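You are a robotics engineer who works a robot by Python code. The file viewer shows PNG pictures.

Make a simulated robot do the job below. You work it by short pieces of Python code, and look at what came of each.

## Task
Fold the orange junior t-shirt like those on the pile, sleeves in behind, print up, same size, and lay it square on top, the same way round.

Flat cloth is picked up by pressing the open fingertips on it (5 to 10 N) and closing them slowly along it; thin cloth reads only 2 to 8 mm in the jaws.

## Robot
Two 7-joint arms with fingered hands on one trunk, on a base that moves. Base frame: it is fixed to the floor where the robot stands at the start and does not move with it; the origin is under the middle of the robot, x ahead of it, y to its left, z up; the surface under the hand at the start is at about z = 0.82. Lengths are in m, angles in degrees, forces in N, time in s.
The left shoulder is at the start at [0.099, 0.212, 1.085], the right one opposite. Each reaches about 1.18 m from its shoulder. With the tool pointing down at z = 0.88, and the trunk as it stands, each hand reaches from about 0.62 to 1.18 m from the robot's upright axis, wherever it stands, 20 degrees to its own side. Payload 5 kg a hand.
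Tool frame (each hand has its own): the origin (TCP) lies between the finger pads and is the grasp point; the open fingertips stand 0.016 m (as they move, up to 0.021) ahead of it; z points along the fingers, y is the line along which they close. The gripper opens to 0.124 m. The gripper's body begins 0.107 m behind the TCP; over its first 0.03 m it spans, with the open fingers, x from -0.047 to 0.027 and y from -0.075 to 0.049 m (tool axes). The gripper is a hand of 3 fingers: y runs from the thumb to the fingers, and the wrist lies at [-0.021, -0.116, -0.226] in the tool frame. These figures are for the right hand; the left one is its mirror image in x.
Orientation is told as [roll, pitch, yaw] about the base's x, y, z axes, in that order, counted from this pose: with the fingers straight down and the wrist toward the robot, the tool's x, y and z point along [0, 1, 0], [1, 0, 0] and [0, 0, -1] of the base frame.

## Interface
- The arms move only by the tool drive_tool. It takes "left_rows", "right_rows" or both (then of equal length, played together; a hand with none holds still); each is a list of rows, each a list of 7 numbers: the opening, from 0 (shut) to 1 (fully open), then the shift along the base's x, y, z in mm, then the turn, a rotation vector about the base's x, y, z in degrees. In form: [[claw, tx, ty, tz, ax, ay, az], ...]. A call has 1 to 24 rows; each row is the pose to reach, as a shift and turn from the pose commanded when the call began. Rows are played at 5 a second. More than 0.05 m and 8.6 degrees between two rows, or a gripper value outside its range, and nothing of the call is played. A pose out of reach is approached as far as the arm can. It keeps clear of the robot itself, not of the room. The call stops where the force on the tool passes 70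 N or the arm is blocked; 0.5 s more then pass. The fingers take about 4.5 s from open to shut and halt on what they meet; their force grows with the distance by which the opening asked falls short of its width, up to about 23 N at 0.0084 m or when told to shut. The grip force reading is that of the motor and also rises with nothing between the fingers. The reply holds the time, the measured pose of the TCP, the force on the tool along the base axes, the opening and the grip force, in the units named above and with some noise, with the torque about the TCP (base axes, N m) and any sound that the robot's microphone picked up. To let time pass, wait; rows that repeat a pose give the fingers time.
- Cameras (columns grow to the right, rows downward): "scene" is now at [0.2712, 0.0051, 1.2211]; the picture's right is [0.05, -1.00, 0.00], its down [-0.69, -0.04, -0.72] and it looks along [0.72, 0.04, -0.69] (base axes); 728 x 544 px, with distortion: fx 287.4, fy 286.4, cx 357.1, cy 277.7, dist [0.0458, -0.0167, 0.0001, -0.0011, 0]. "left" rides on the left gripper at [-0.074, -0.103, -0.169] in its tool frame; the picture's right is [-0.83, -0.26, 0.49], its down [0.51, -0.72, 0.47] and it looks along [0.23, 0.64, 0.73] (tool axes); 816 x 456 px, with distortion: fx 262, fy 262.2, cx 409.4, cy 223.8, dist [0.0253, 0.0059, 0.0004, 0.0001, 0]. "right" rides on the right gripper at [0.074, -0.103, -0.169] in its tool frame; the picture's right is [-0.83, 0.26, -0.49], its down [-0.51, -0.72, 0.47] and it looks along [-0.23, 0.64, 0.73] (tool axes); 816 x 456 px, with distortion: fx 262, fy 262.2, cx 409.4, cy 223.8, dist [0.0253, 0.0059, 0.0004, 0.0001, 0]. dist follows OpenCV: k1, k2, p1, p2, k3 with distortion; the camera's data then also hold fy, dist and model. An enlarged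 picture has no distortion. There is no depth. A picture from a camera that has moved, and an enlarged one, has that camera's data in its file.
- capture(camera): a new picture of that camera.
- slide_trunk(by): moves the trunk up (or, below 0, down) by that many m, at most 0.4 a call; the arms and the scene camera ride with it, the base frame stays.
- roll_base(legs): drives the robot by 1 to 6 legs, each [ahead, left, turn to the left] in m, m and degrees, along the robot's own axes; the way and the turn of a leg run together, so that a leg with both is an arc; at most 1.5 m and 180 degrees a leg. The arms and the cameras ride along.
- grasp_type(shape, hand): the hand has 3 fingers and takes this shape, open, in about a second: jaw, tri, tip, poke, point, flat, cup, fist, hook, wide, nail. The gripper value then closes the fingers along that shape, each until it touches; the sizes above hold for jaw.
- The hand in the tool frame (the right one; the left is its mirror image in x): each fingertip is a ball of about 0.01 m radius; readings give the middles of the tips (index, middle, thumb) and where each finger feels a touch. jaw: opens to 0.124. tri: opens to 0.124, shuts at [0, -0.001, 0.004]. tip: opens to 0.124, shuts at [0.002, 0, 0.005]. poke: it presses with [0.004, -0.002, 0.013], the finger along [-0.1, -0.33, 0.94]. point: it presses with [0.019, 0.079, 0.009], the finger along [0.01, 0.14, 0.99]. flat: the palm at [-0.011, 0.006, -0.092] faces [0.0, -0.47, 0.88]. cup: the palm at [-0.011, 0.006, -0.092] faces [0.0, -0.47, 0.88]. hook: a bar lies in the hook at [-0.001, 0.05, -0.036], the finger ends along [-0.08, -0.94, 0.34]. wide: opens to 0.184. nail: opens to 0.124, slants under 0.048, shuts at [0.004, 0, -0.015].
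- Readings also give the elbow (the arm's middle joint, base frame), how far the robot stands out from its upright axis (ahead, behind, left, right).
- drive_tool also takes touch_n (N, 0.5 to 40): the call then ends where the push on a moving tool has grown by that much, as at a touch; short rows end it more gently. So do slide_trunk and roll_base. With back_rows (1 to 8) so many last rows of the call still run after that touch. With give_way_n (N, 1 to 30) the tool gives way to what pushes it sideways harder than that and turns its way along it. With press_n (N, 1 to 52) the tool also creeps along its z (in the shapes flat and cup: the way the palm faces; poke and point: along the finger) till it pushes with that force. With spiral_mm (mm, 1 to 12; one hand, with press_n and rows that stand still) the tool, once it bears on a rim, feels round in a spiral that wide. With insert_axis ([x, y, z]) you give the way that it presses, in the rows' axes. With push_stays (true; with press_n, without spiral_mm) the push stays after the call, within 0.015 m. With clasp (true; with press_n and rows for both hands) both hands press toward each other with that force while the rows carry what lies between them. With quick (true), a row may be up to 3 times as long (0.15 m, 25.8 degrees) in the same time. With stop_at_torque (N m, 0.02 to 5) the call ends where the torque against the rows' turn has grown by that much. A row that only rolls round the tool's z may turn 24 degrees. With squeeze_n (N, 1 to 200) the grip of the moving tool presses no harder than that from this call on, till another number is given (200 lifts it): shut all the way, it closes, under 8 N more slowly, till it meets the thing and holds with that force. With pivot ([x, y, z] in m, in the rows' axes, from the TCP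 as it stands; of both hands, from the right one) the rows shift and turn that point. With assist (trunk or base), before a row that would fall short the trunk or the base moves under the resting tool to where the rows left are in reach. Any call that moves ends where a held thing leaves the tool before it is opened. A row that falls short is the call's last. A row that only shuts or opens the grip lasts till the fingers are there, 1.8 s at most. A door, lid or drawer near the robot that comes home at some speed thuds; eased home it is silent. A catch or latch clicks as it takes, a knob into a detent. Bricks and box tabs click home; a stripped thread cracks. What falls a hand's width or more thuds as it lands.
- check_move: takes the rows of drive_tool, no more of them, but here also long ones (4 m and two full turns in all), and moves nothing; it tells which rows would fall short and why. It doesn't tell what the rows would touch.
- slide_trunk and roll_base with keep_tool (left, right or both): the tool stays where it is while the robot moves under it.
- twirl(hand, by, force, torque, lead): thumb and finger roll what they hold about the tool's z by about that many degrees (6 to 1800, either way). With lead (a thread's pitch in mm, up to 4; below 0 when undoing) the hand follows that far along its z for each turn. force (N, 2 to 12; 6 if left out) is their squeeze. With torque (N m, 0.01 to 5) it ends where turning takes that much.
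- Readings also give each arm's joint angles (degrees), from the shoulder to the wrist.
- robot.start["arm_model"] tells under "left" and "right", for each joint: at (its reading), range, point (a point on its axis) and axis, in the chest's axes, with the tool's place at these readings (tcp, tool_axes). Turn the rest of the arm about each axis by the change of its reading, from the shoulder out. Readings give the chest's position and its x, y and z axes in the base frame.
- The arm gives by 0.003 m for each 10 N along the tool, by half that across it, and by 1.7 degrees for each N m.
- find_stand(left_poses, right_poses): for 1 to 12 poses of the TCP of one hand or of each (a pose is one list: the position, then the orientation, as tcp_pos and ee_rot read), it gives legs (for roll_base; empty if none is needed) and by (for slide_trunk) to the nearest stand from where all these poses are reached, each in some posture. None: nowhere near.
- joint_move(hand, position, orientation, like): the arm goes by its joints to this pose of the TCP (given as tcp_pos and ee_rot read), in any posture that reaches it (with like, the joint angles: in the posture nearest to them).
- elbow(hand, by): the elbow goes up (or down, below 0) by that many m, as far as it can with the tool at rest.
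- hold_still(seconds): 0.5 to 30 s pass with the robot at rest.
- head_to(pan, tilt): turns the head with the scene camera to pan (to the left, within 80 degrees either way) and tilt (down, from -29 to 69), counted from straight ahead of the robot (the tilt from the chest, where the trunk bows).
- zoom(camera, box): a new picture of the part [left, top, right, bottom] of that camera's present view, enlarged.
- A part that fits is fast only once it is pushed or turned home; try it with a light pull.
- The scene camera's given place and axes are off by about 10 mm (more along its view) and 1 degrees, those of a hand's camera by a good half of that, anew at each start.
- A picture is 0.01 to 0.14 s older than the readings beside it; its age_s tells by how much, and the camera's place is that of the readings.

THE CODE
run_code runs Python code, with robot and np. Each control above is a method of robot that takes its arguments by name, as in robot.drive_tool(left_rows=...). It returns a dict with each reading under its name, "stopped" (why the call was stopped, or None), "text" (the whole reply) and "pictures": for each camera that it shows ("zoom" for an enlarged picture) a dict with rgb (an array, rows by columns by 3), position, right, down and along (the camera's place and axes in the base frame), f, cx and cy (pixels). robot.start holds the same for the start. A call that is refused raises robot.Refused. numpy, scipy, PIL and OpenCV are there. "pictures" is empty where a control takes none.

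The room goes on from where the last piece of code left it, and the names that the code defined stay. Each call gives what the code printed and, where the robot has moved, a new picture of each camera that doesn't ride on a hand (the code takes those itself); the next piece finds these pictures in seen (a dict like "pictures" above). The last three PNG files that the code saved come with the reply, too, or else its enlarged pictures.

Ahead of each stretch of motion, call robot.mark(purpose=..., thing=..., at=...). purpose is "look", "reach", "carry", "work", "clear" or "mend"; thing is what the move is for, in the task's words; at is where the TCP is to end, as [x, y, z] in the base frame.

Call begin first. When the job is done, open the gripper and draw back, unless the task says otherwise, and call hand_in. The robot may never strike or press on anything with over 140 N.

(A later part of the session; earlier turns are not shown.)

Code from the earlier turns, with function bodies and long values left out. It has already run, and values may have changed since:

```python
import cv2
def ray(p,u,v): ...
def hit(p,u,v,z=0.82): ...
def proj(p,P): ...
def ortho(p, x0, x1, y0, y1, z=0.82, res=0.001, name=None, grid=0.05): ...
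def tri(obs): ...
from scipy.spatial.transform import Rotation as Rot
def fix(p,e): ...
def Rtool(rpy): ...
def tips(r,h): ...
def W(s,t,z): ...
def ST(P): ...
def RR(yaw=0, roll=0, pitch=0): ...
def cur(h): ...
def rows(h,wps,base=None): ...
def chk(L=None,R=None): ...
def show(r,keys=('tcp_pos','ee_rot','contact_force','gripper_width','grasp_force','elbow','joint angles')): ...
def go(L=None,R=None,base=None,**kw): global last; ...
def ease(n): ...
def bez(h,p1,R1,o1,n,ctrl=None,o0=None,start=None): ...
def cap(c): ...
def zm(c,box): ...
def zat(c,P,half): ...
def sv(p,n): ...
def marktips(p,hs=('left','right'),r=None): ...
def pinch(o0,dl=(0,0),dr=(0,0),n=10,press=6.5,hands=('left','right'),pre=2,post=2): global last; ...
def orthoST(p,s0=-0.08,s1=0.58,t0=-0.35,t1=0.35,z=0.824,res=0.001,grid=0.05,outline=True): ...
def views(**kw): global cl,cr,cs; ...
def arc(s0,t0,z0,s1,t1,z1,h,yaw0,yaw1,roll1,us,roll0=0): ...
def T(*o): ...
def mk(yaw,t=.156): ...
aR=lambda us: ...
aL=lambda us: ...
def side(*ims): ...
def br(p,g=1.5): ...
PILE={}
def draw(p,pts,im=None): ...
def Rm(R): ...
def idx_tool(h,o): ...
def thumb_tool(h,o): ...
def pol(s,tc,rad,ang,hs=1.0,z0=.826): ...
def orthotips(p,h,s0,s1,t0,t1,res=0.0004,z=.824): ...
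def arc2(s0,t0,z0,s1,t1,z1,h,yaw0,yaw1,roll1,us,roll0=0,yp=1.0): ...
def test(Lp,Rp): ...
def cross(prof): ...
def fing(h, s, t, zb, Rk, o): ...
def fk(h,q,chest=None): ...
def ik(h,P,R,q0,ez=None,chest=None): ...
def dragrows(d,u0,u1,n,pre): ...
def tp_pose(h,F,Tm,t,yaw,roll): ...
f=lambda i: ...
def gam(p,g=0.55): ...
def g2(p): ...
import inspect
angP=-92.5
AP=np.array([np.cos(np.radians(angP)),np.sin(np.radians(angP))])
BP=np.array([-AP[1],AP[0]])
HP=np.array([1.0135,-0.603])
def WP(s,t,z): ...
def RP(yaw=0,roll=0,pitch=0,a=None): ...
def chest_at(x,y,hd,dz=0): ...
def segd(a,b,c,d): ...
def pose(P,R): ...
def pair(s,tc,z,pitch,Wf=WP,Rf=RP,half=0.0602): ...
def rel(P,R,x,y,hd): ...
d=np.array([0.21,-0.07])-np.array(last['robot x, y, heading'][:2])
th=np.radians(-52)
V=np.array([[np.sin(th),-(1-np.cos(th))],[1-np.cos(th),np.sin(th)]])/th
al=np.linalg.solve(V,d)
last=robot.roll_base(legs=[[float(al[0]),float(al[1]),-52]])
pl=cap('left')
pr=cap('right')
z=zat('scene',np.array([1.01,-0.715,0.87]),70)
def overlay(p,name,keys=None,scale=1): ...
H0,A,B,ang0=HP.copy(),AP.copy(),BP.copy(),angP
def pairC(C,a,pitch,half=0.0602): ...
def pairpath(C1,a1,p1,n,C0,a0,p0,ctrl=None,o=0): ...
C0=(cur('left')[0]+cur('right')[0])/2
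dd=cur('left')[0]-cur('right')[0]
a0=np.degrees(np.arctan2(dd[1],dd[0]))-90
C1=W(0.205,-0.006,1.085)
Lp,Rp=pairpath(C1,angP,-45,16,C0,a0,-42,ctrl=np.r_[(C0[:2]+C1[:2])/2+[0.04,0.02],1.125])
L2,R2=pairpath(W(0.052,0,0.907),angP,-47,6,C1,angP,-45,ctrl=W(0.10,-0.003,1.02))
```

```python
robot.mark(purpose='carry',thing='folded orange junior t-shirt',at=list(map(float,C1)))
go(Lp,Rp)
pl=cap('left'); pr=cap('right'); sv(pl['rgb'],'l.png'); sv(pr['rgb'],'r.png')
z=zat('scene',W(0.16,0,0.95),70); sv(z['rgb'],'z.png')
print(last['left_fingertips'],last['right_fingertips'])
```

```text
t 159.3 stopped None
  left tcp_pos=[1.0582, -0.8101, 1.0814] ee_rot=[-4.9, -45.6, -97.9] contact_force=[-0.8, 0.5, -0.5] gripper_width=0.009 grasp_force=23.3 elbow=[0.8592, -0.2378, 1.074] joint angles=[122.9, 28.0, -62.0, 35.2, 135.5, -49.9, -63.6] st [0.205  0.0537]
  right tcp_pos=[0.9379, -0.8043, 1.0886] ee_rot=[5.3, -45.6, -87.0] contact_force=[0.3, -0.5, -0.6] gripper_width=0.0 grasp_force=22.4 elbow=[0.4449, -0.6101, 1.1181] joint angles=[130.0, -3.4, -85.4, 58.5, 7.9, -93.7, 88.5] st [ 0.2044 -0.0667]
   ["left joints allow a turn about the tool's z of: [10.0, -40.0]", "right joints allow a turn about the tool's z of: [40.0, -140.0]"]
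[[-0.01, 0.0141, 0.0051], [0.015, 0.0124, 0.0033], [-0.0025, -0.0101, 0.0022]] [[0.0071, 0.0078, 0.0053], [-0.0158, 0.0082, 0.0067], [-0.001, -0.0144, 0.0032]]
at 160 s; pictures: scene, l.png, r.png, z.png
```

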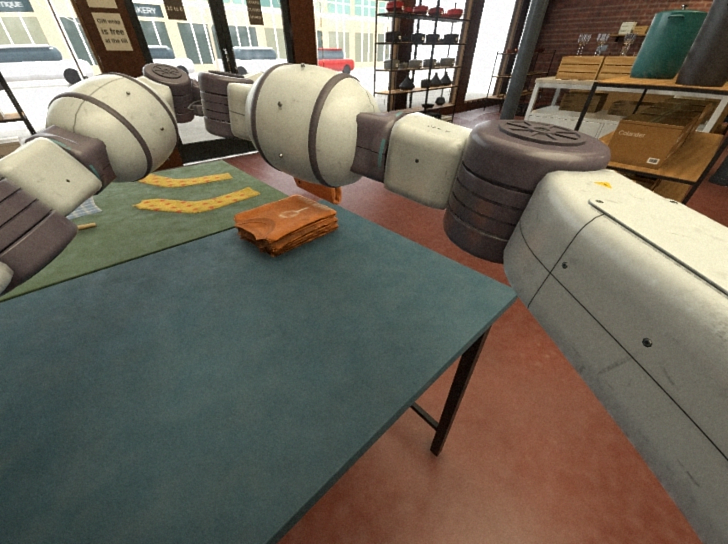

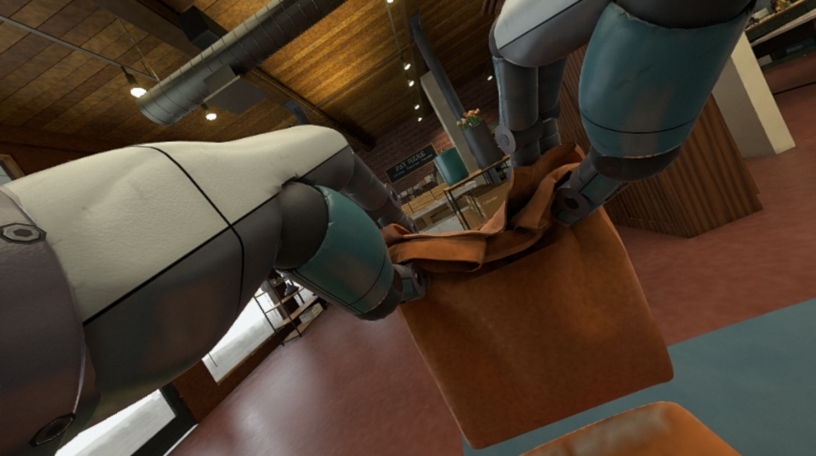

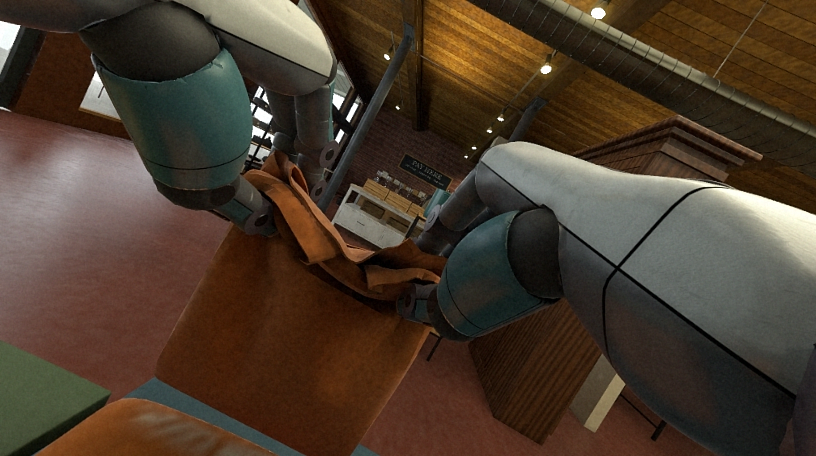

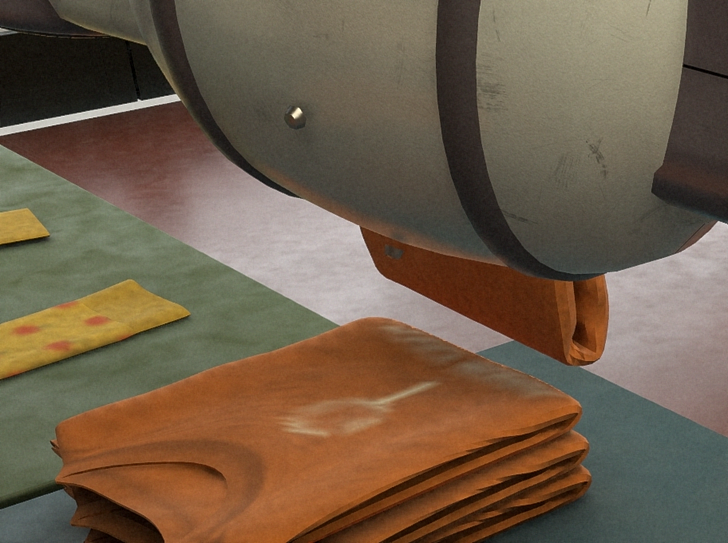

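```python
print(T((pl,474,449),(pr,156,375),(z,383,278)), T((pl,672,379),(z,572,364)))
print('pile foldF',T((pr,118,401),(z,372,319)),'foldN',T((pl,672,403),(z,579,406)))
pl=cap('left'); pr=cap('right'); sv(pl['rgb'],'l.png'); sv(pr['rgb'],'r.png')
z=zat('scene',W(0.16,0,0.92),55); sv(z['rgb'],'z.png')
```

```text
(array([0.2306, 0.0842, 0.908 ]), [np.float64(0.0002), np.float64(0.0019), np.float64(0.0021)]) (array([ 0.2196, -0.0893,  0.9067]), [np.float64(0.0), np.float64(0.0)])
pile foldF (array([0.2288, 0.0993, 0.8786]), [np.float64(0.0014), np.float64(0.0014)]) foldN (array([ 0.2279, -0.0843,  0.8789]), [np.float64(0.0003), np.float64(0.0003)])
at 160 s; pictures: l.png, r.png, z.png
```

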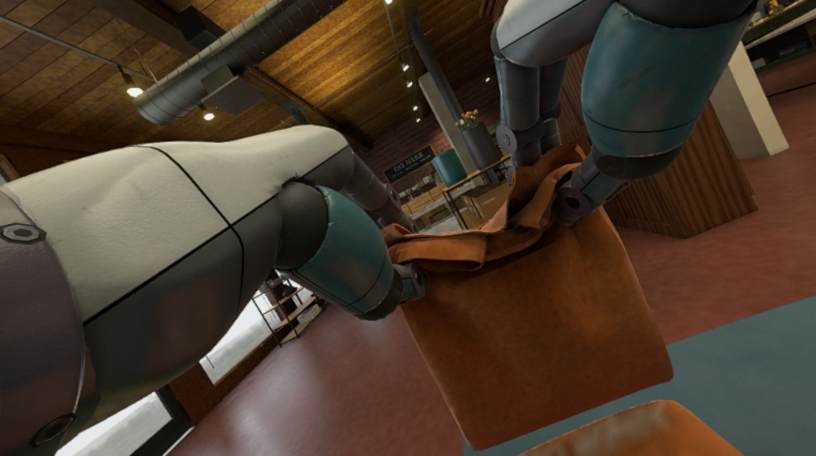

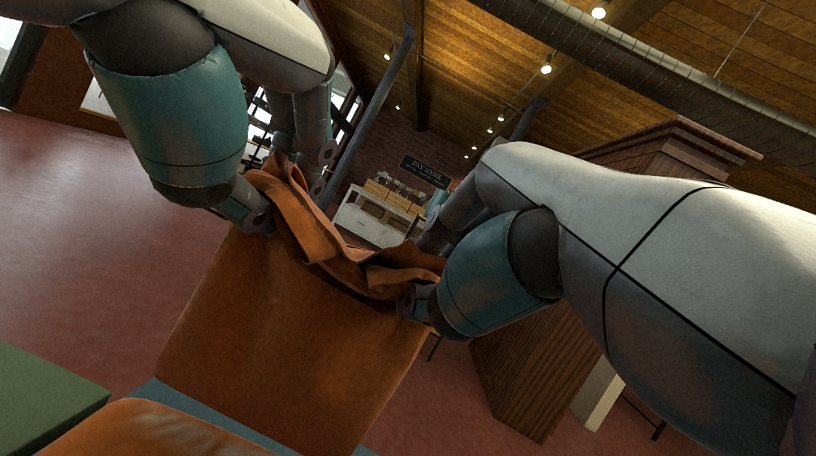

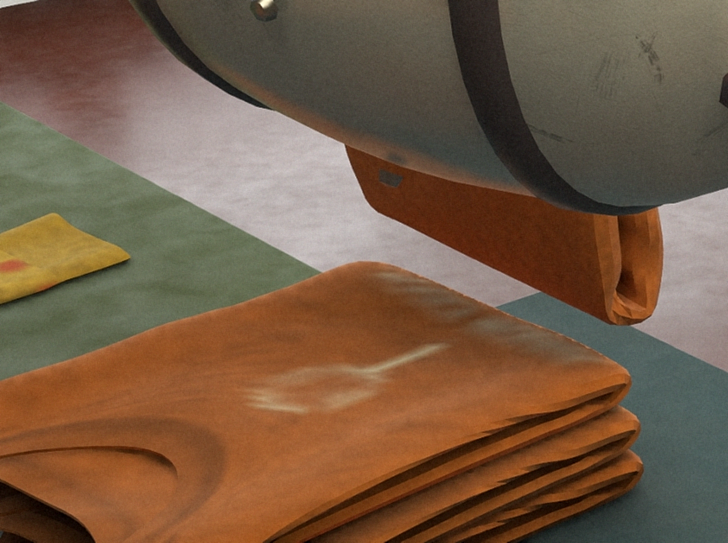

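```python
def intool(h,stz):
    P=W(*stz); p,R=cur(h); return np.round(Rm(R).T@(P-p),4), np.round(P[2]-p[2],4), np.round(ST(P)-ST(p),4)
zl=zm('left',[520,130,680,250]) if False else None
a=T((pl,568,224),(pr,412,323)); print('R distal',a,intool('right',a[0]))
a=T((pl,632,182),(pr,456,341)); print('R base',a,intool('right',a[0]))
a=T((pl,408,300),(pr,255,235)); print('L distal',a,intool('left',a[0]))
a=T((pl,372,320),(pr,195,208)); print('L base',a,intool('left',a[0]))
a=T((pl,570,205),(pr,406,300)); print('R axis',a,intool('right',a[0]))
# hem / collar tail features
a=T((pl,478,270),(pr,309,262)); print('tail',a)
a=T((pl,577,146),(pr,445,258)); print('tailR',a)
a=T((pl,385,227),(pr,282,153)); print('tailL',a)
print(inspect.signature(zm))
z1=zm('left',[350,120,650,330]); z2=zm('right',[200,130,500,340]); sv(side(br(z1['rgb']),br(z2['rgb'])) if False else np.vstack([z1['rgb'],z2['rgb']]),'z.png')
```

```text
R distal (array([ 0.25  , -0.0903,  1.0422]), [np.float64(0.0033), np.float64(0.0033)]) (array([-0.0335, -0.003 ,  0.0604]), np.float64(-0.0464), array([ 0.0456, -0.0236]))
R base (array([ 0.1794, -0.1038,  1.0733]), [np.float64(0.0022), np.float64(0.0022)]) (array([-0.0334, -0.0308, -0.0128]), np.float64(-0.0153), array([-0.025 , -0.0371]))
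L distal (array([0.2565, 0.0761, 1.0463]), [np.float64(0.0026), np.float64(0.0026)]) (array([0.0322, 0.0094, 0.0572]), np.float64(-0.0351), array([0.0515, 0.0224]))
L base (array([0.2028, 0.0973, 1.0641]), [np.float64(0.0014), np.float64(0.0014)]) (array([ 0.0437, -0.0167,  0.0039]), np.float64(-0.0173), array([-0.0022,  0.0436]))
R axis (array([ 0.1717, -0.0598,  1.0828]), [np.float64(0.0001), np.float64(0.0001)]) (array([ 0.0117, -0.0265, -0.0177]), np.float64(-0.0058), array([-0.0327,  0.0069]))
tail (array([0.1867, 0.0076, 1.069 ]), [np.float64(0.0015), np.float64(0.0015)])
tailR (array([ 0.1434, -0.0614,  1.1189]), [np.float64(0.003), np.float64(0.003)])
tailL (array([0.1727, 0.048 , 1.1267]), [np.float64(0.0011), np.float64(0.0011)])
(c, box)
at 160 s; pictures: z.png
```

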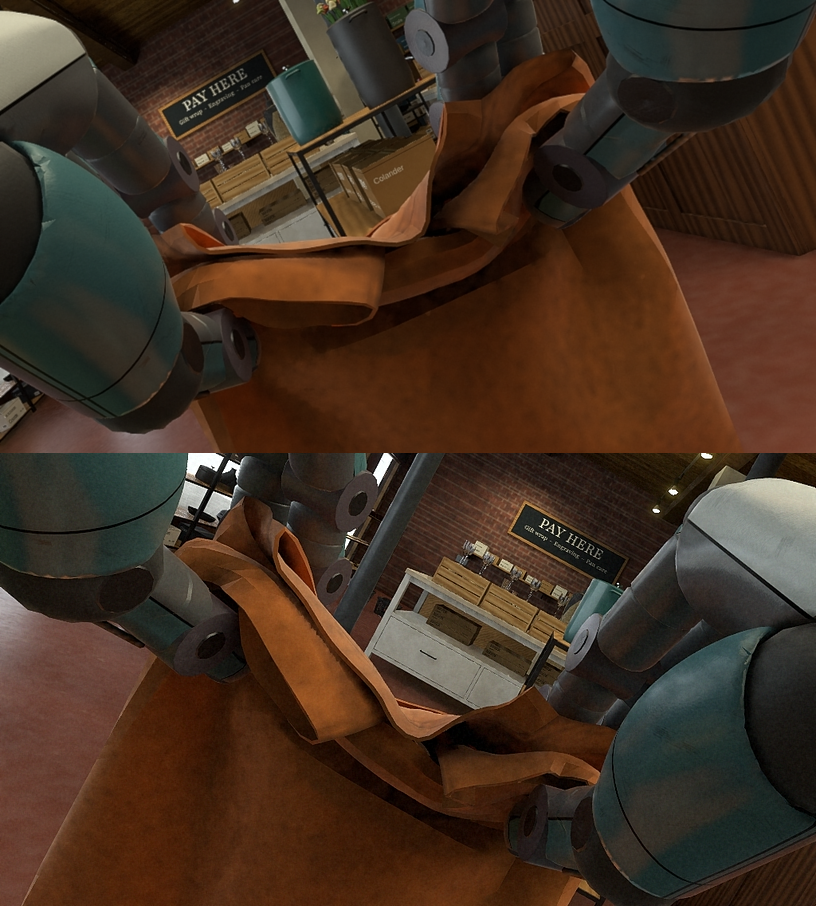

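```python
from scipy.interpolate import CubicSpline
kp=np.array([[0.205,-0.006,1.085],[0.196,0.0,1.058],[0.165,0.002,1.033],[0.118,0.002,0.997],[0.078,0.002,0.953],[0.056,0.002,0.916]])
ar=np.r_[0,np.cumsum(np.linalg.norm(np.diff(kp,axis=0),axis=1))]; cs=CubicSpline(ar/ar[-1],kp)
Lp=[];Rp=[]
for u in ease(18):
    u=min(u,1.0); l,r=pairC(W(*cs(u)),angP,-45-2*u); Lp.append((*l,0)); Rp.append((*r,0))
if test(Lp,Rp):
    robot.mark(purpose='carry',thing='folded orange junior t-shirt',at=list(map(float,W(*kp[-1]))))
    go(Lp,Rp)
    pl=cap('left'); pr=cap('right'); sv(pl['rgb'],'l.png'); sv(pr['rgb'],'r.png')
    z=zat('scene',W(0.12,0,0.89),60); sv(z['rgb'],'z.png')
```

```text
['every row is in reach']
t 164.1 stopped None
  left tcp_pos=[1.0737, -0.6619, 0.9131] ee_rot=[-4.8, -47.5, -98.6] contact_force=[-0.3, 0.6, -0.3] gripper_width=0.009 grasp_force=22.9 elbow=[0.8899, -0.071, 0.942] joint angles=[99.4, 45.9, -50.5, 60.3, 140.0, -45.7, -71.9] st [0.0562 0.0627]
  right tcp_pos=[0.9539, -0.6575, 0.9195] ee_rot=[4.4, -47.2, -86.5] contact_force=[0.1, -0.9, -0.4] gripper_width=0.0 grasp_force=23.0 elbow=[0.4838, -0.5621, 1.0259] joint angles=[119.7, -10.7, -93.4, 64.5, 2.3, -106.1, 99.6] st [ 0.057  -0.0572]
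   ["left joints allow a turn about the tool's z of: [50.0, -40.0]", "right joints allow a turn about the tool's z of: [30.0, -190.0]"]
at 164 s; pictures: scene, l.png, r.png, z.png
```

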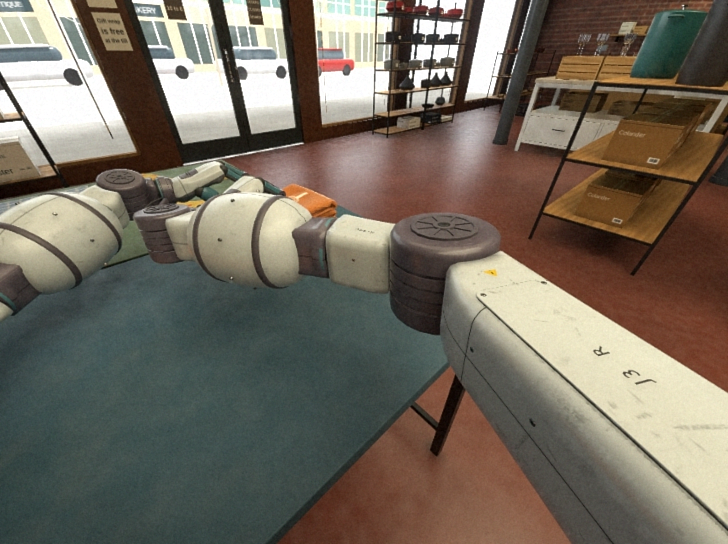

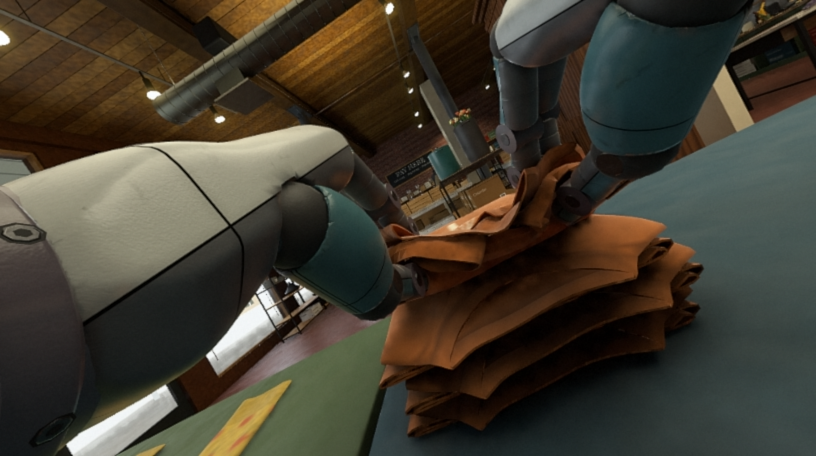

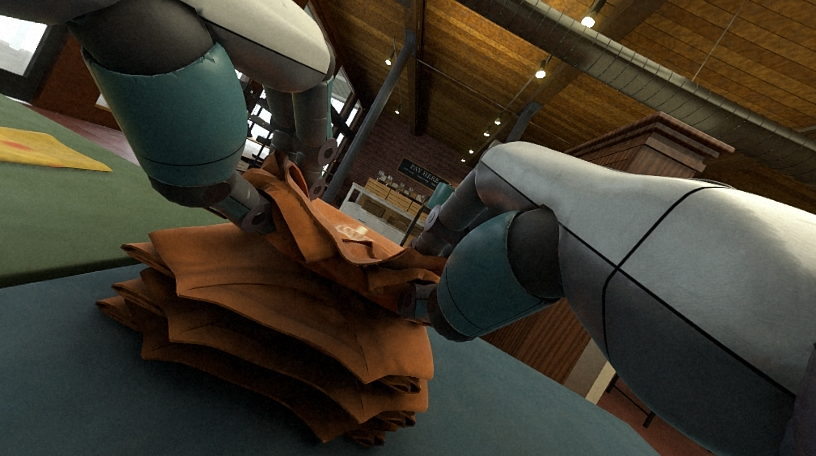

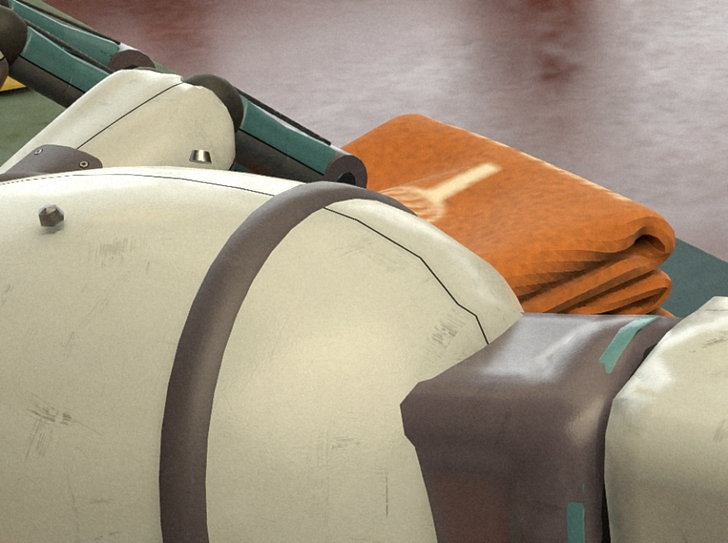

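```python
z2=zat('scene',W(0.2,-0.02,0.895),32); overlay(z2,'z.png',scale=1.3)
z3=zm('left',[340,130,720,400]); z4=zm('right',[100,130,500,420]); sv(gam(z3['rgb']) if 'gam' in globals() else z3['rgb'],'l.png'); sv(gam(z4['rgb']),'r.png')
for nm,uv,zz in [('near fold outer',(675,243),0.900),('far fold top',(410,114),0.918),('near fold top',(650,210),0.918),('stem',(497,168),0.918),('pile near fold outer',(671,280),0.874)]:
    print(nm,[np.round(ST(hit(z,*uv,zz+d)),3) for d in (-0.005,0,0.005)])
```

```text
Traceback (most recent call last):
  File "code97", line 2, in <module>
    z3=zm('left',[340,130,720,400]); z4=zm('right',[100,130,500,420]); sv(gam(z3['rgb']) if 'gam' in globals() else z3['rgb'],'l.png'); sv(gam(z4['rgb']),'r.png')
                                                                          ~~~^^^^^^^^^^^
  File "code81", line 1, in gam
    def gam(p,g=0.55): return (255*(p['rgb']/255.)**g).astype(np.uint8)
                                    ~^^^^^^^
IndexError: only integers, slices (`:`), ellipsis (`...`), numpy.newaxis (`None`) and integer or boolean arrays are valid indices
at 164 s; pictures: z.png
```

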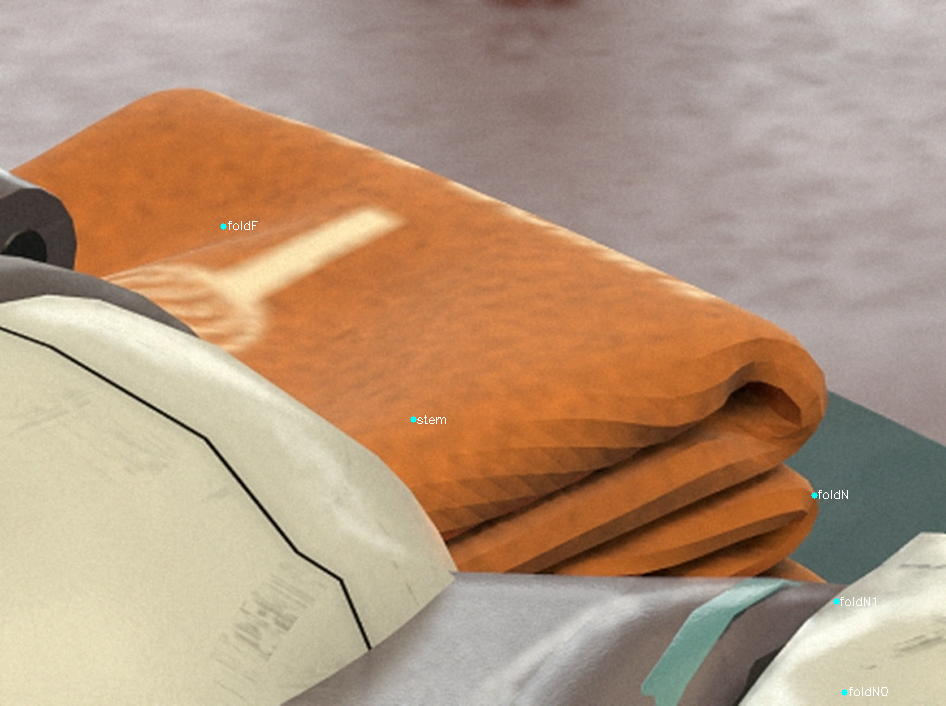

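```python
z3=zm('left',[340,130,720,400]); z4=zm('right',[100,130,500,420]); sv(gam(z3),'l.png'); sv(gam(z4),'r.png')
for nm,uv,zz in [('near fold outer',(675,243),0.900),('far fold top',(410,114),0.918),('near fold top',(650,210),0.918),('stem',(497,168),0.918),('pile near fold outer',(671,280),0.874)]:
    print(nm,[np.round(ST(hit(z,*uv,zz+d)),3) for d in (-0.005,0,0.005)])
print('neckF',T((pl,451,368),(pr,178,296)),'neckN',T((pl,637,277),(pr,365,384)),'shF',T((pl,382,362),(pr,149,234)),'shN',T((pl,665,226),(pr,434,377)))
print(z['position'],ST(z['position']))
```

```text
near fold outer [array([ 0.233, -0.084]), array([ 0.225, -0.093]), array([ 0.217, -0.101])]
far fold top [array([0.223, 0.101]), array([0.215, 0.089]), array([0.207, 0.077])]
near fold top [array([ 0.222, -0.08 ]), array([ 0.214, -0.089]), array([ 0.206, -0.098])]
stem [array([0.207, 0.011]), array([0.199, 0.   ]), array([ 0.191, -0.01 ])]
pile near fold outer [array([ 0.242, -0.07 ]), array([ 0.235, -0.078]), array([ 0.228, -0.086])]
neckF (array([-2.00e-04,  5.79e-02,  8.69e-01]), [np.float64(0.0005), np.float64(0.0005)]) neckN (array([-0.0127, -0.0457,  0.8775]), [np.float64(0.0008), np.float64(0.0008)]) shF (array([0.0273, 0.103 , 0.877 ]), [np.float64(0.0004), np.float64(0.0004)]) shN (array([ 0.0158, -0.0879,  0.8808]), [np.float64(0.0011), np.float64(0.0011)])
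[ 0.37853976 -0.29164253  1.22610204] [-0.28336455 -0.64793712]
at 164 s; pictures: l.png, r.png
```

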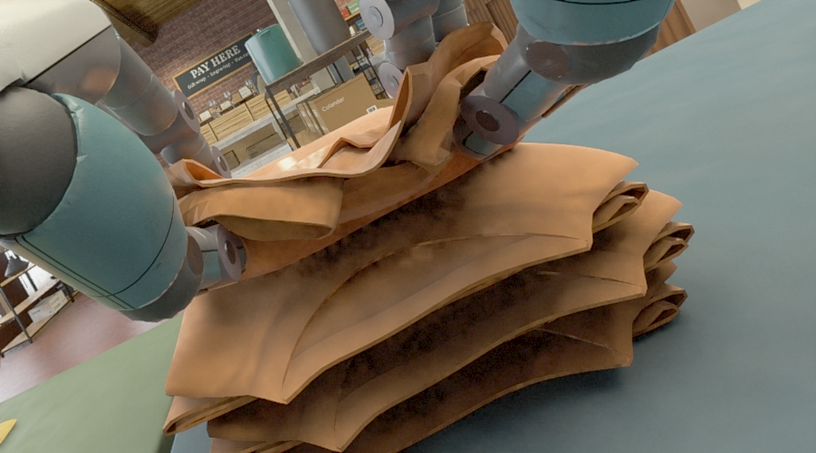

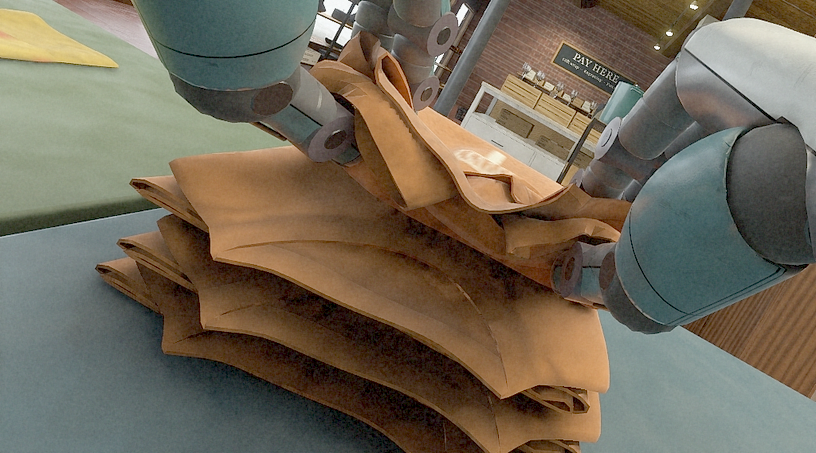

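```python
def thumb_off(o): return np.array([0,-(0.011+o*0.061),0.003])
Lp=[];Rp=[]
th0={}
for h in ('left','right'):
    p,R=cur(h); th0[h]=p+Rm(R)@np.array([0,last[h+'_fingertips'][2][1],0.003]); print(h,ST(th0[h]),th0[h][2])
N=23
for k in range(1,N+1):
    o=0 if k<=2 else min(0.55,0.09+0.046*(k-2))
    sh=min(k/2,1)
    u=np.clip((k-6)/(N-6),0,1); e=u*u*(3-2*u)
    ds=-0.004*sh-0.092*e; dt=0.003*sh; dz=-0.002*sh+0.022*np.clip((e-0.62)/0.38,0,1)**1.5
    for h,Lst,sg in (('left',Lp,1),('right',Rp,-1)):
        R=RP(-4*sg,-9*sg,-47)
        T_=th0[h]+np.r_[ds*A+(dt+sg*0.004*e)*B,dz]
        off=thumb_off(max(o,0.0))
        if k<=2: off=np.array([0,last[h+'_fingertips'][2][1],0.003])
        else: off[1]=min(off[1],last[h+'_fingertips'][2][1])
        Lst.append((T_-Rm(R)@off,R,o))
print([ (np.round(ST(p),3).tolist(),round(p[2],3),round(o,2)) for p,R,o in Rp[::3]])
ok=test(Lp,Rp)
for P,R,o in Rp[-1:]:
    b=ik('right',P,R,np.array(last['right_joint angles']),1.0); print(np.round(b[0]),b[1],b[2],b[3][3])
```

```text
left [0.05159815 0.06295315] 0.9036338364452141
right [ 0.04947611 -0.05773041] 0.9069019734839868
[([0.055, -0.056], np.float64(0.919), 0), ([0.058, -0.054], np.float64(0.923), 0.18), ([0.063, -0.053], np.float64(0.929), 0.32), ([0.057, -0.053], np.float64(0.936), 0.46), ([0.039, -0.054], np.float64(0.94), 0.55), ([0.015, -0.055], np.float64(0.94), 0.55), ([-0.006, -0.056], np.float64(0.951), 0.55), ([-0.018, -0.056], np.float64(0.961), 0.55)]
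['every row is in reach']
[ 115.  -15.  -83.   67.  -10. -113.   90.] 2.832904414568265e-08 7.6075823870036104e-06 [ 0.50294021 -0.52752398  1.00044794]
at 164 s; pictures: scene
```

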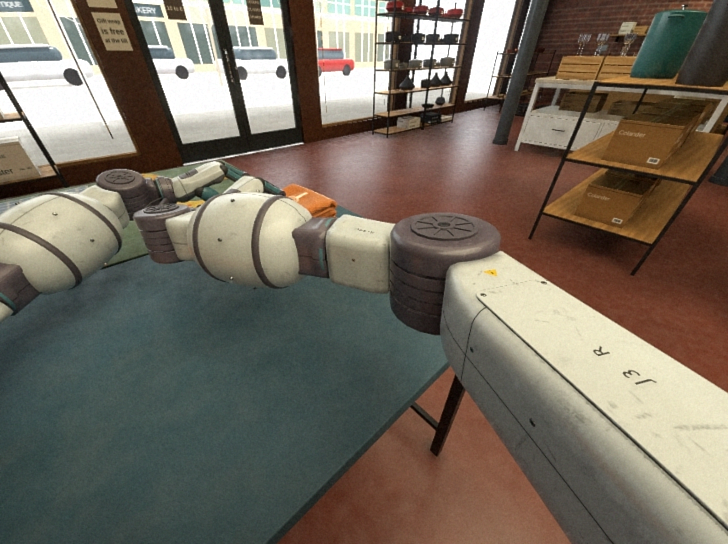

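```python
Lp=[(p+[0,0,-0.003*min((i+1)/2,1)],R,o) for i,(p,R,o) in enumerate(Lp)]; Rp=[(p+[0,0,-0.002*min((i+1)/2,1)],R,o) for i,(p,R,o) in enumerate(Rp)]
robot.mark(purpose='clear',thing='folded orange junior t-shirt',at=list(map(float,(Lp[-1][0]+Rp[-1][0])/2)))
go(Lp,Rp)
pl=cap('left'); pr=cap('right'); sv(gam(pl,0.7),'l.png'); sv(gam(pr,0.7),'r.png')
z=zat('scene',W(0.12,0,0.89),60); sv(z['rgb'],'z.png')
```

```text
t 169.3 stopped None
  left tcp_pos=[1.0817, -0.5891, 0.9554] ee_rot=[-4.8, -47.4, -98.1] contact_force=[-0.2, 0.4, -0.3] gripper_width=0.0661 grasp_force=0.1 elbow=[0.8982, 0.0009, 0.9619] joint angles=[98.0, 54.8, -49.5, 68.9, 141.7, -45.7, -68.0] st [-0.0169  0.0675]
  right tcp_pos=[0.958, -0.5821, 0.959] ee_rot=[4.8, -47.5, -86.8] contact_force=[0.1, -0.3, -0.8] gripper_width=0.0647 grasp_force=0.0 elbow=[0.505, -0.533, 1.044] joint angles=[121.5, -15.1, -91.7, 66.8, 2.6, -112.9, 97.9] st [-0.0185 -0.0564]
   ["left joints allow a turn about the tool's z of: [110.0, -30.0]", "right joints allow a turn about the tool's z of: [20.0, -190.0]"]
at 169 s; pictures: scene, l.png, r.png, z.png
```

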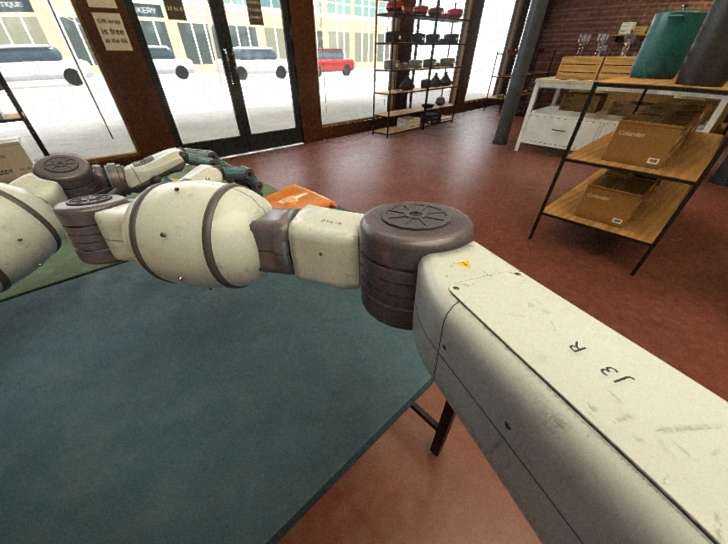

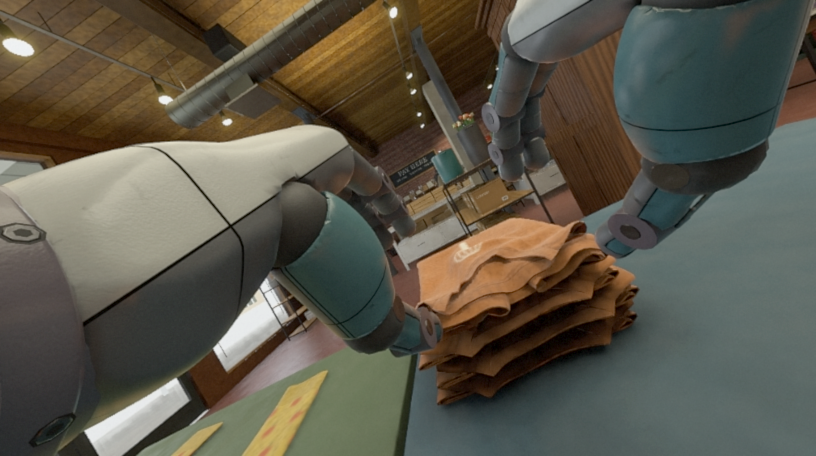

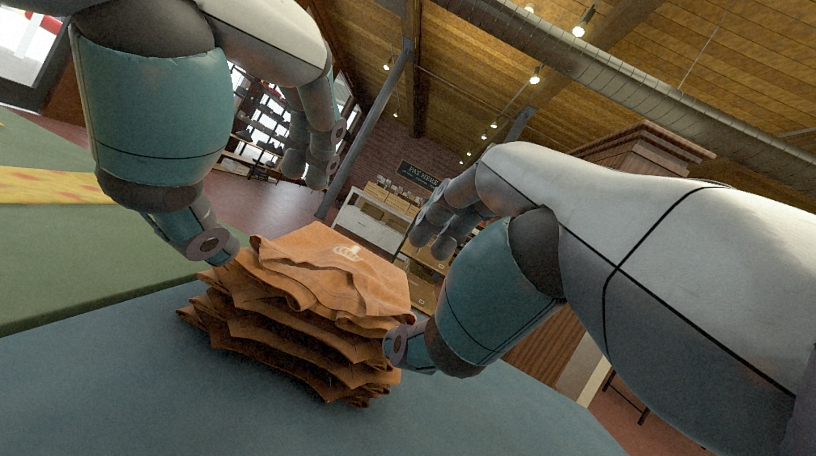

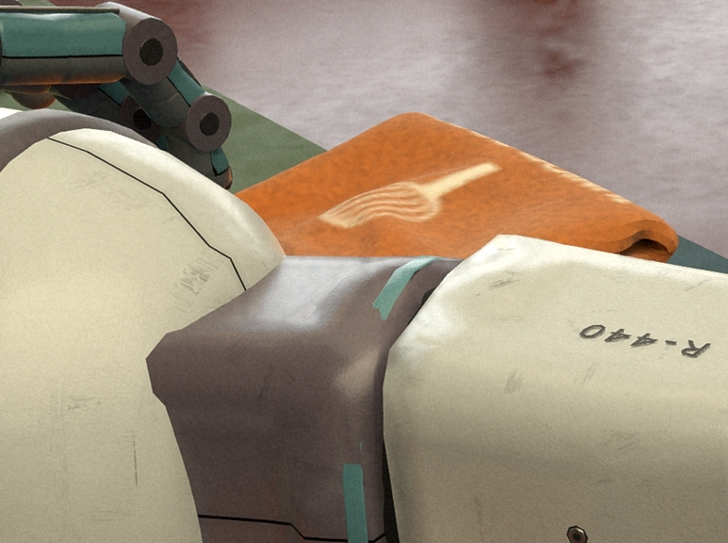

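```python
z3=zm('left',[390,205,660,415]); z4=zm('right',[165,210,435,420]); sv(gam(z3,0.7),'l.png'); sv(gam(z4,0.7),'r.png'); print(z3['rgb'].shape)
```

```text
(453, 816, 3)
at 169 s; pictures: l.png, r.png
```

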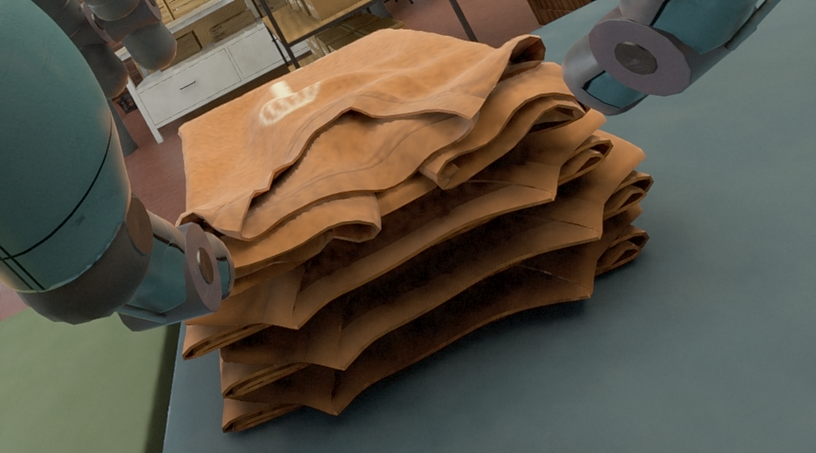

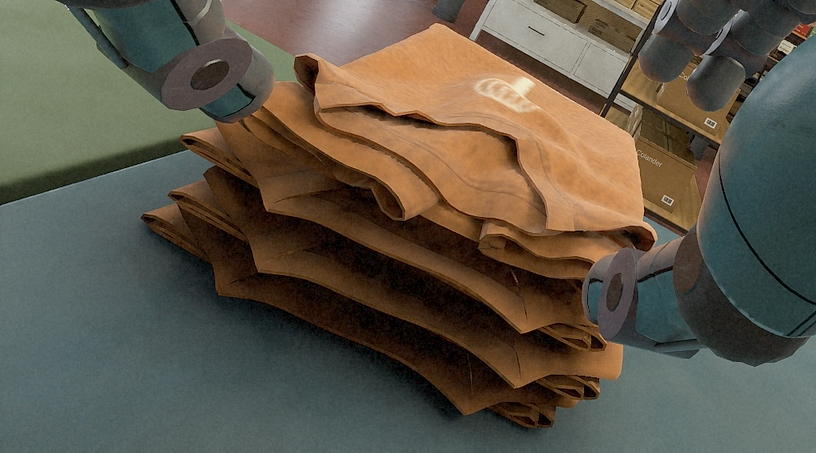

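```python
for nm,a,b in [('neckF',(247,240),(316,108)),('neckN',(475,120),(548,230)),('shF',(180,220),(300,58)),('shN',(540,40),(652,238)),('flapF',(380,230),(402,218)),('flapN',(441,186),(482,245)),('foldF',(182,128),(437,25)),('foldN',(385,30),(632,135)),('collar mid',(352,112),(420,113)),
               ('P neckF',(297,328),(268,211)),('P neckN',(555,200),(522,333)),('P hemF',(184,355),(181,138)),('P hemN',(611,145),(606,345)),('P0 neckF',(336,414),(218,294)),('P0 neckN',(591,298),(465,415))]:
    print(nm,T((z3,*a),(z4,*b)))
zs=z
print('foldF',T((z3,182,128),(z4,437,25),(zs,410,114)),'foldN',T((z3,385,30),(z4,632,135),(zs,655,212)))
print('stem',T((z3,283,83),(z4,524,78),(zs,497,168)))
im=np.hstack([orthoST(z3,-0.05,0.28,-0.15,0.15,0.912,0.0007),orthoST(z4,-0.05,0.28,-0.15,0.15,0.912,0.0007),orthoST(zs,-0.05,0.28,-0.15,0.15,0.915,0.0007)]); sv(im,'o.png')
```

```text
neckF (array([-0.0091,  0.0563,  0.9137]), [np.float64(0.002), np.float64(0.002)])
neckN (array([-0.0081, -0.0369,  0.9132]), [np.float64(0.0005), np.float64(0.0005)])
shF (array([0.0197, 0.0806, 0.9196]), [np.float64(0.0006), np.float64(0.0006)])
shN (array([ 0.0043, -0.0757,  0.924 ]), [np.float64(0.0002), np.float64(0.0002)])
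flapF (array([-0.0093,  0.0116,  0.8934]), [np.float64(0.0007), np.float64(0.0007)])
flapN (array([ 0.0052, -0.0184,  0.8906]), [np.float64(0.0004), np.float64(0.0004)])
foldF (array([0.2087, 0.0839, 0.9194]), [np.float64(0.0005), np.float64(0.0005)])
foldN (array([ 0.1952, -0.0782,  0.9167]), [np.float64(0.0001), np.float64(0.0001)])
collar mid (array([-0.077 ,  0.0106,  0.9555]), [np.float64(0.0007), np.float64(0.0007)])
P neckF (array([-0.0031,  0.0564,  0.8704]), [np.float64(0.0007), np.float64(0.0007)])
P neckN (array([-0.0155, -0.0457,  0.8785]), [np.float64(0.0006), np.float64(0.0006)])
P hemF (array([0.0215, 0.1081, 0.8667]), [np.float64(0.0005), np.float64(0.0005)])
P hemN (array([ 0.0034, -0.0803,  0.877 ]), [np.float64(0.0008), np.float64(0.0008)])
P0 neckF (array([-7.000e-04,  5.940e-02,  8.316e-01]), [np.float64(0.0009), np.float64(0.0009)])
P0 neckN (array([-0.0114, -0.0425,  0.8385]), [np.float64(0.0009), np.float64(0.0009)])
foldF (array([0.2112, 0.0843, 0.9188]), [np.float64(0.0006), np.float64(0.0004), np.float64(0.0003)]) foldN (array([ 0.2203, -0.0834,  0.9119]), [np.float64(0.0015), np.float64(0.0015), np.float64(0.0007)])
stem (array([0.2014, 0.0058, 0.9154]), [np.float64(0.0037), np.float64(0.0043), np.float64(0.001)])
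at 169 s; pictures: o.png
```

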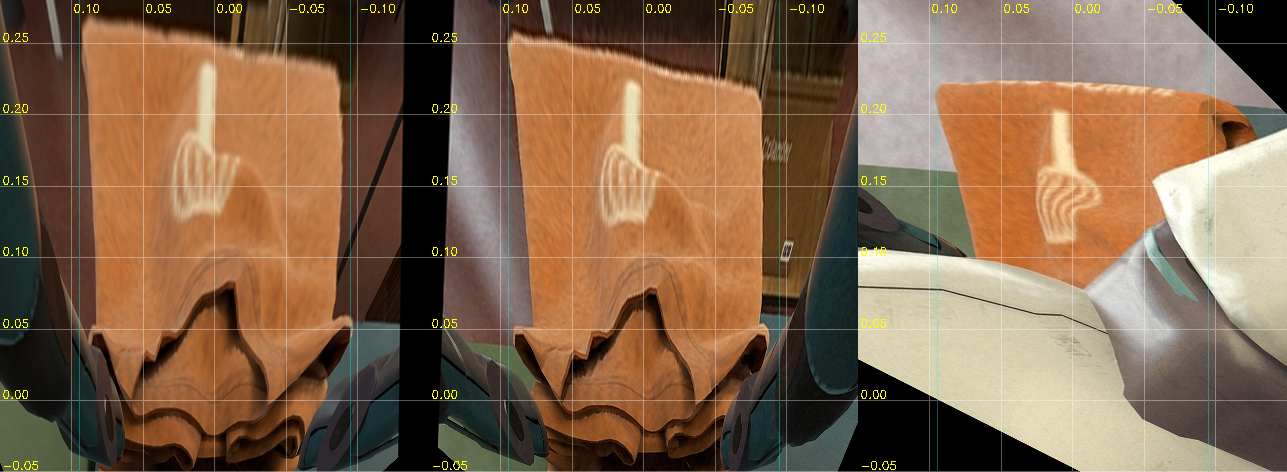

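```python
bx,by,bh=last['robot x, y, heading']; Q=Rot.from_euler('z',bh,degrees=True)
PL_=Q.apply([0.72,0.38,1.03])+[bx,by,0]; PR_=Q.apply([0.76,-0.16,1.04])+[bx,by,0]; print(PL_,PR_)
RL=RP(-4,-9,-42,-72); RR_=RP(4,9,-42,-55)
pl0=cur('left')[0]; pr0=cur('right')[0]
Lp=bez('left',PL_,RL,1.0,16,ctrl=pl0+[0.0,0.10,0.07]); Rp=bez('right',PR_,RR_,1.0,16,ctrl=pr0+[-0.16,0.03,0.10])
ok=test(Lp,Rp)
for h,Ls in (('left',Lp),('right',Rp)):
    q=np.array(last[h+'_joint angles'])
    for P,R,o in Ls[3::4]:
        b=ik(h,P,R,q,1.03); q=b[0]; print(h,np.round(P,2),np.round(q),round(b[1],4),np.round(b[3][3],2))
```

```text
[ 0.94852035 -0.39981638  1.03      ] [ 0.547621   -0.76379401  1.04      ]
['every row is in reach']
left [ 1.08 -0.55  0.98] [110.  65. -70.  78. 156. -36. -71.] 0.0 [0.9  0.07 1.03]
left [ 1.05 -0.49  1.01] [101.  74. -58.  93. 141. -28. -54.] 0.0 [0.88 0.14 1.03]
left [ 1.   -0.44  1.03] [ 74.  82. -29. 108. 117. -23. -27.] 0.0 [0.85 0.21 1.03]
left [ 0.95 -0.4   1.03] [ 168.   93. -126.  120.   99.  -16.   -4.] 0.0 [0.82 0.27 1.07]
right [ 0.89 -0.58  0.99] [ 135.   -5. -102.   89.   22. -113.  109.] 0.0 [ 0.45 -0.6   1.15]
right [ 0.78 -0.61  1.03] [ 119.   14.  -80.  114.    1. -112.   86.] 0.0 [ 0.33 -0.7   1.03]
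right [ 0.65 -0.69  1.04] [117.  39. -74. 131.  10. -94.  82.] 0.0 [ 0.12 -0.75  1.03]
right [ 0.55 -0.76  1.04] [112.  61. -67. 134.  18. -69.  76.] 0.0 [-0.05 -0.73  1.03]
at 169 s; pictures: scene
```

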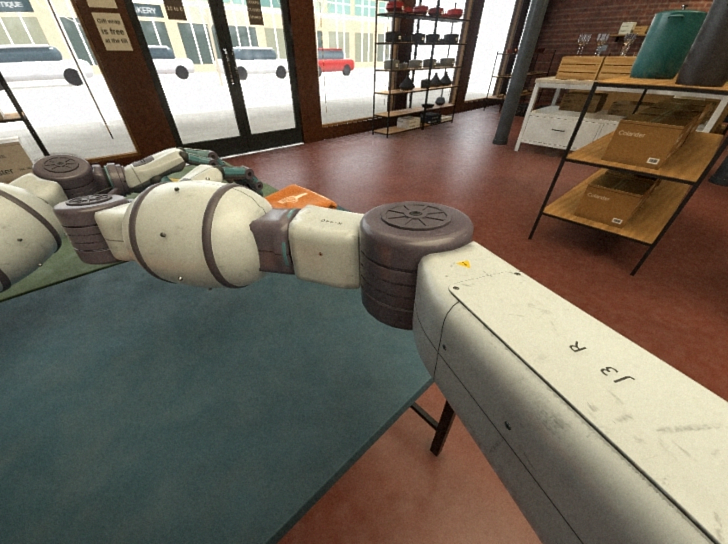

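```python
PL_=np.array([1.02,-0.44,1.03]); PR_=np.array([0.59,-0.74,1.04])
Lp=bez('left',PL_,RP(-4,-9,-44,-84),1.0,16,ctrl=pl0+[0.0,0.07,0.06]); Rp=bez('right',PR_,RP(4,9,-42,-57),1.0,16,ctrl=pr0+[-0.16,0.03,0.10])
if test(Lp,Rp):
    robot.mark(purpose='clear',thing='folded orange junior t-shirt',at=list(map(float,PR_)))
    go(Lp,Rp)
    pl=cap('left'); pr=cap('right')
    z=zat('scene',W(0.115,0,0.875),58); sv(z['rgb'],'z.png')
    zl=zat('left',W(0.1,0,0.875),90); sv(gam(zl,0.7),'l.png')
    sv(orthoST(z,-0.06,0.30,-0.16,0.16,0.915,0.0005),'o.png')
```

```text
['every row is in reach']
t 173.0 stopped None
  left tcp_pos=[1.0192, -0.4409, 1.0295] ee_rot=[-5.0, -44.8, -89.9] contact_force=[-0.1, 0.5, -0.6] gripper_width=0.1182 grasp_force=0.0 elbow=[0.865, 0.1917, 1.0461] joint angles=[94.2, 80.3, -50.9, 98.9, 144.2, -30.2, -54.6] st [-0.1622 -0.0014]
  right tcp_pos=[0.59, -0.7394, 1.0406] ee_rot=[5.6, -42.8, -51.6] contact_force=[0.3, -0.3, -0.7] gripper_width=0.1174 grasp_force=0.1 elbow=[-0.002, -0.7438, 1.1211] joint angles=[133.3, 54.7, -91.8, 132.8, 16.2, -73.6, 91.0] st [ 0.1547 -0.4171]
   ["left joints allow a turn about the tool's z of: [150.0, -10.0]", "right joints allow a turn about the tool's z of: [80.0, -70.0]"]
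at 174 s; pictures: scene, z.png, l.png, o.png
```

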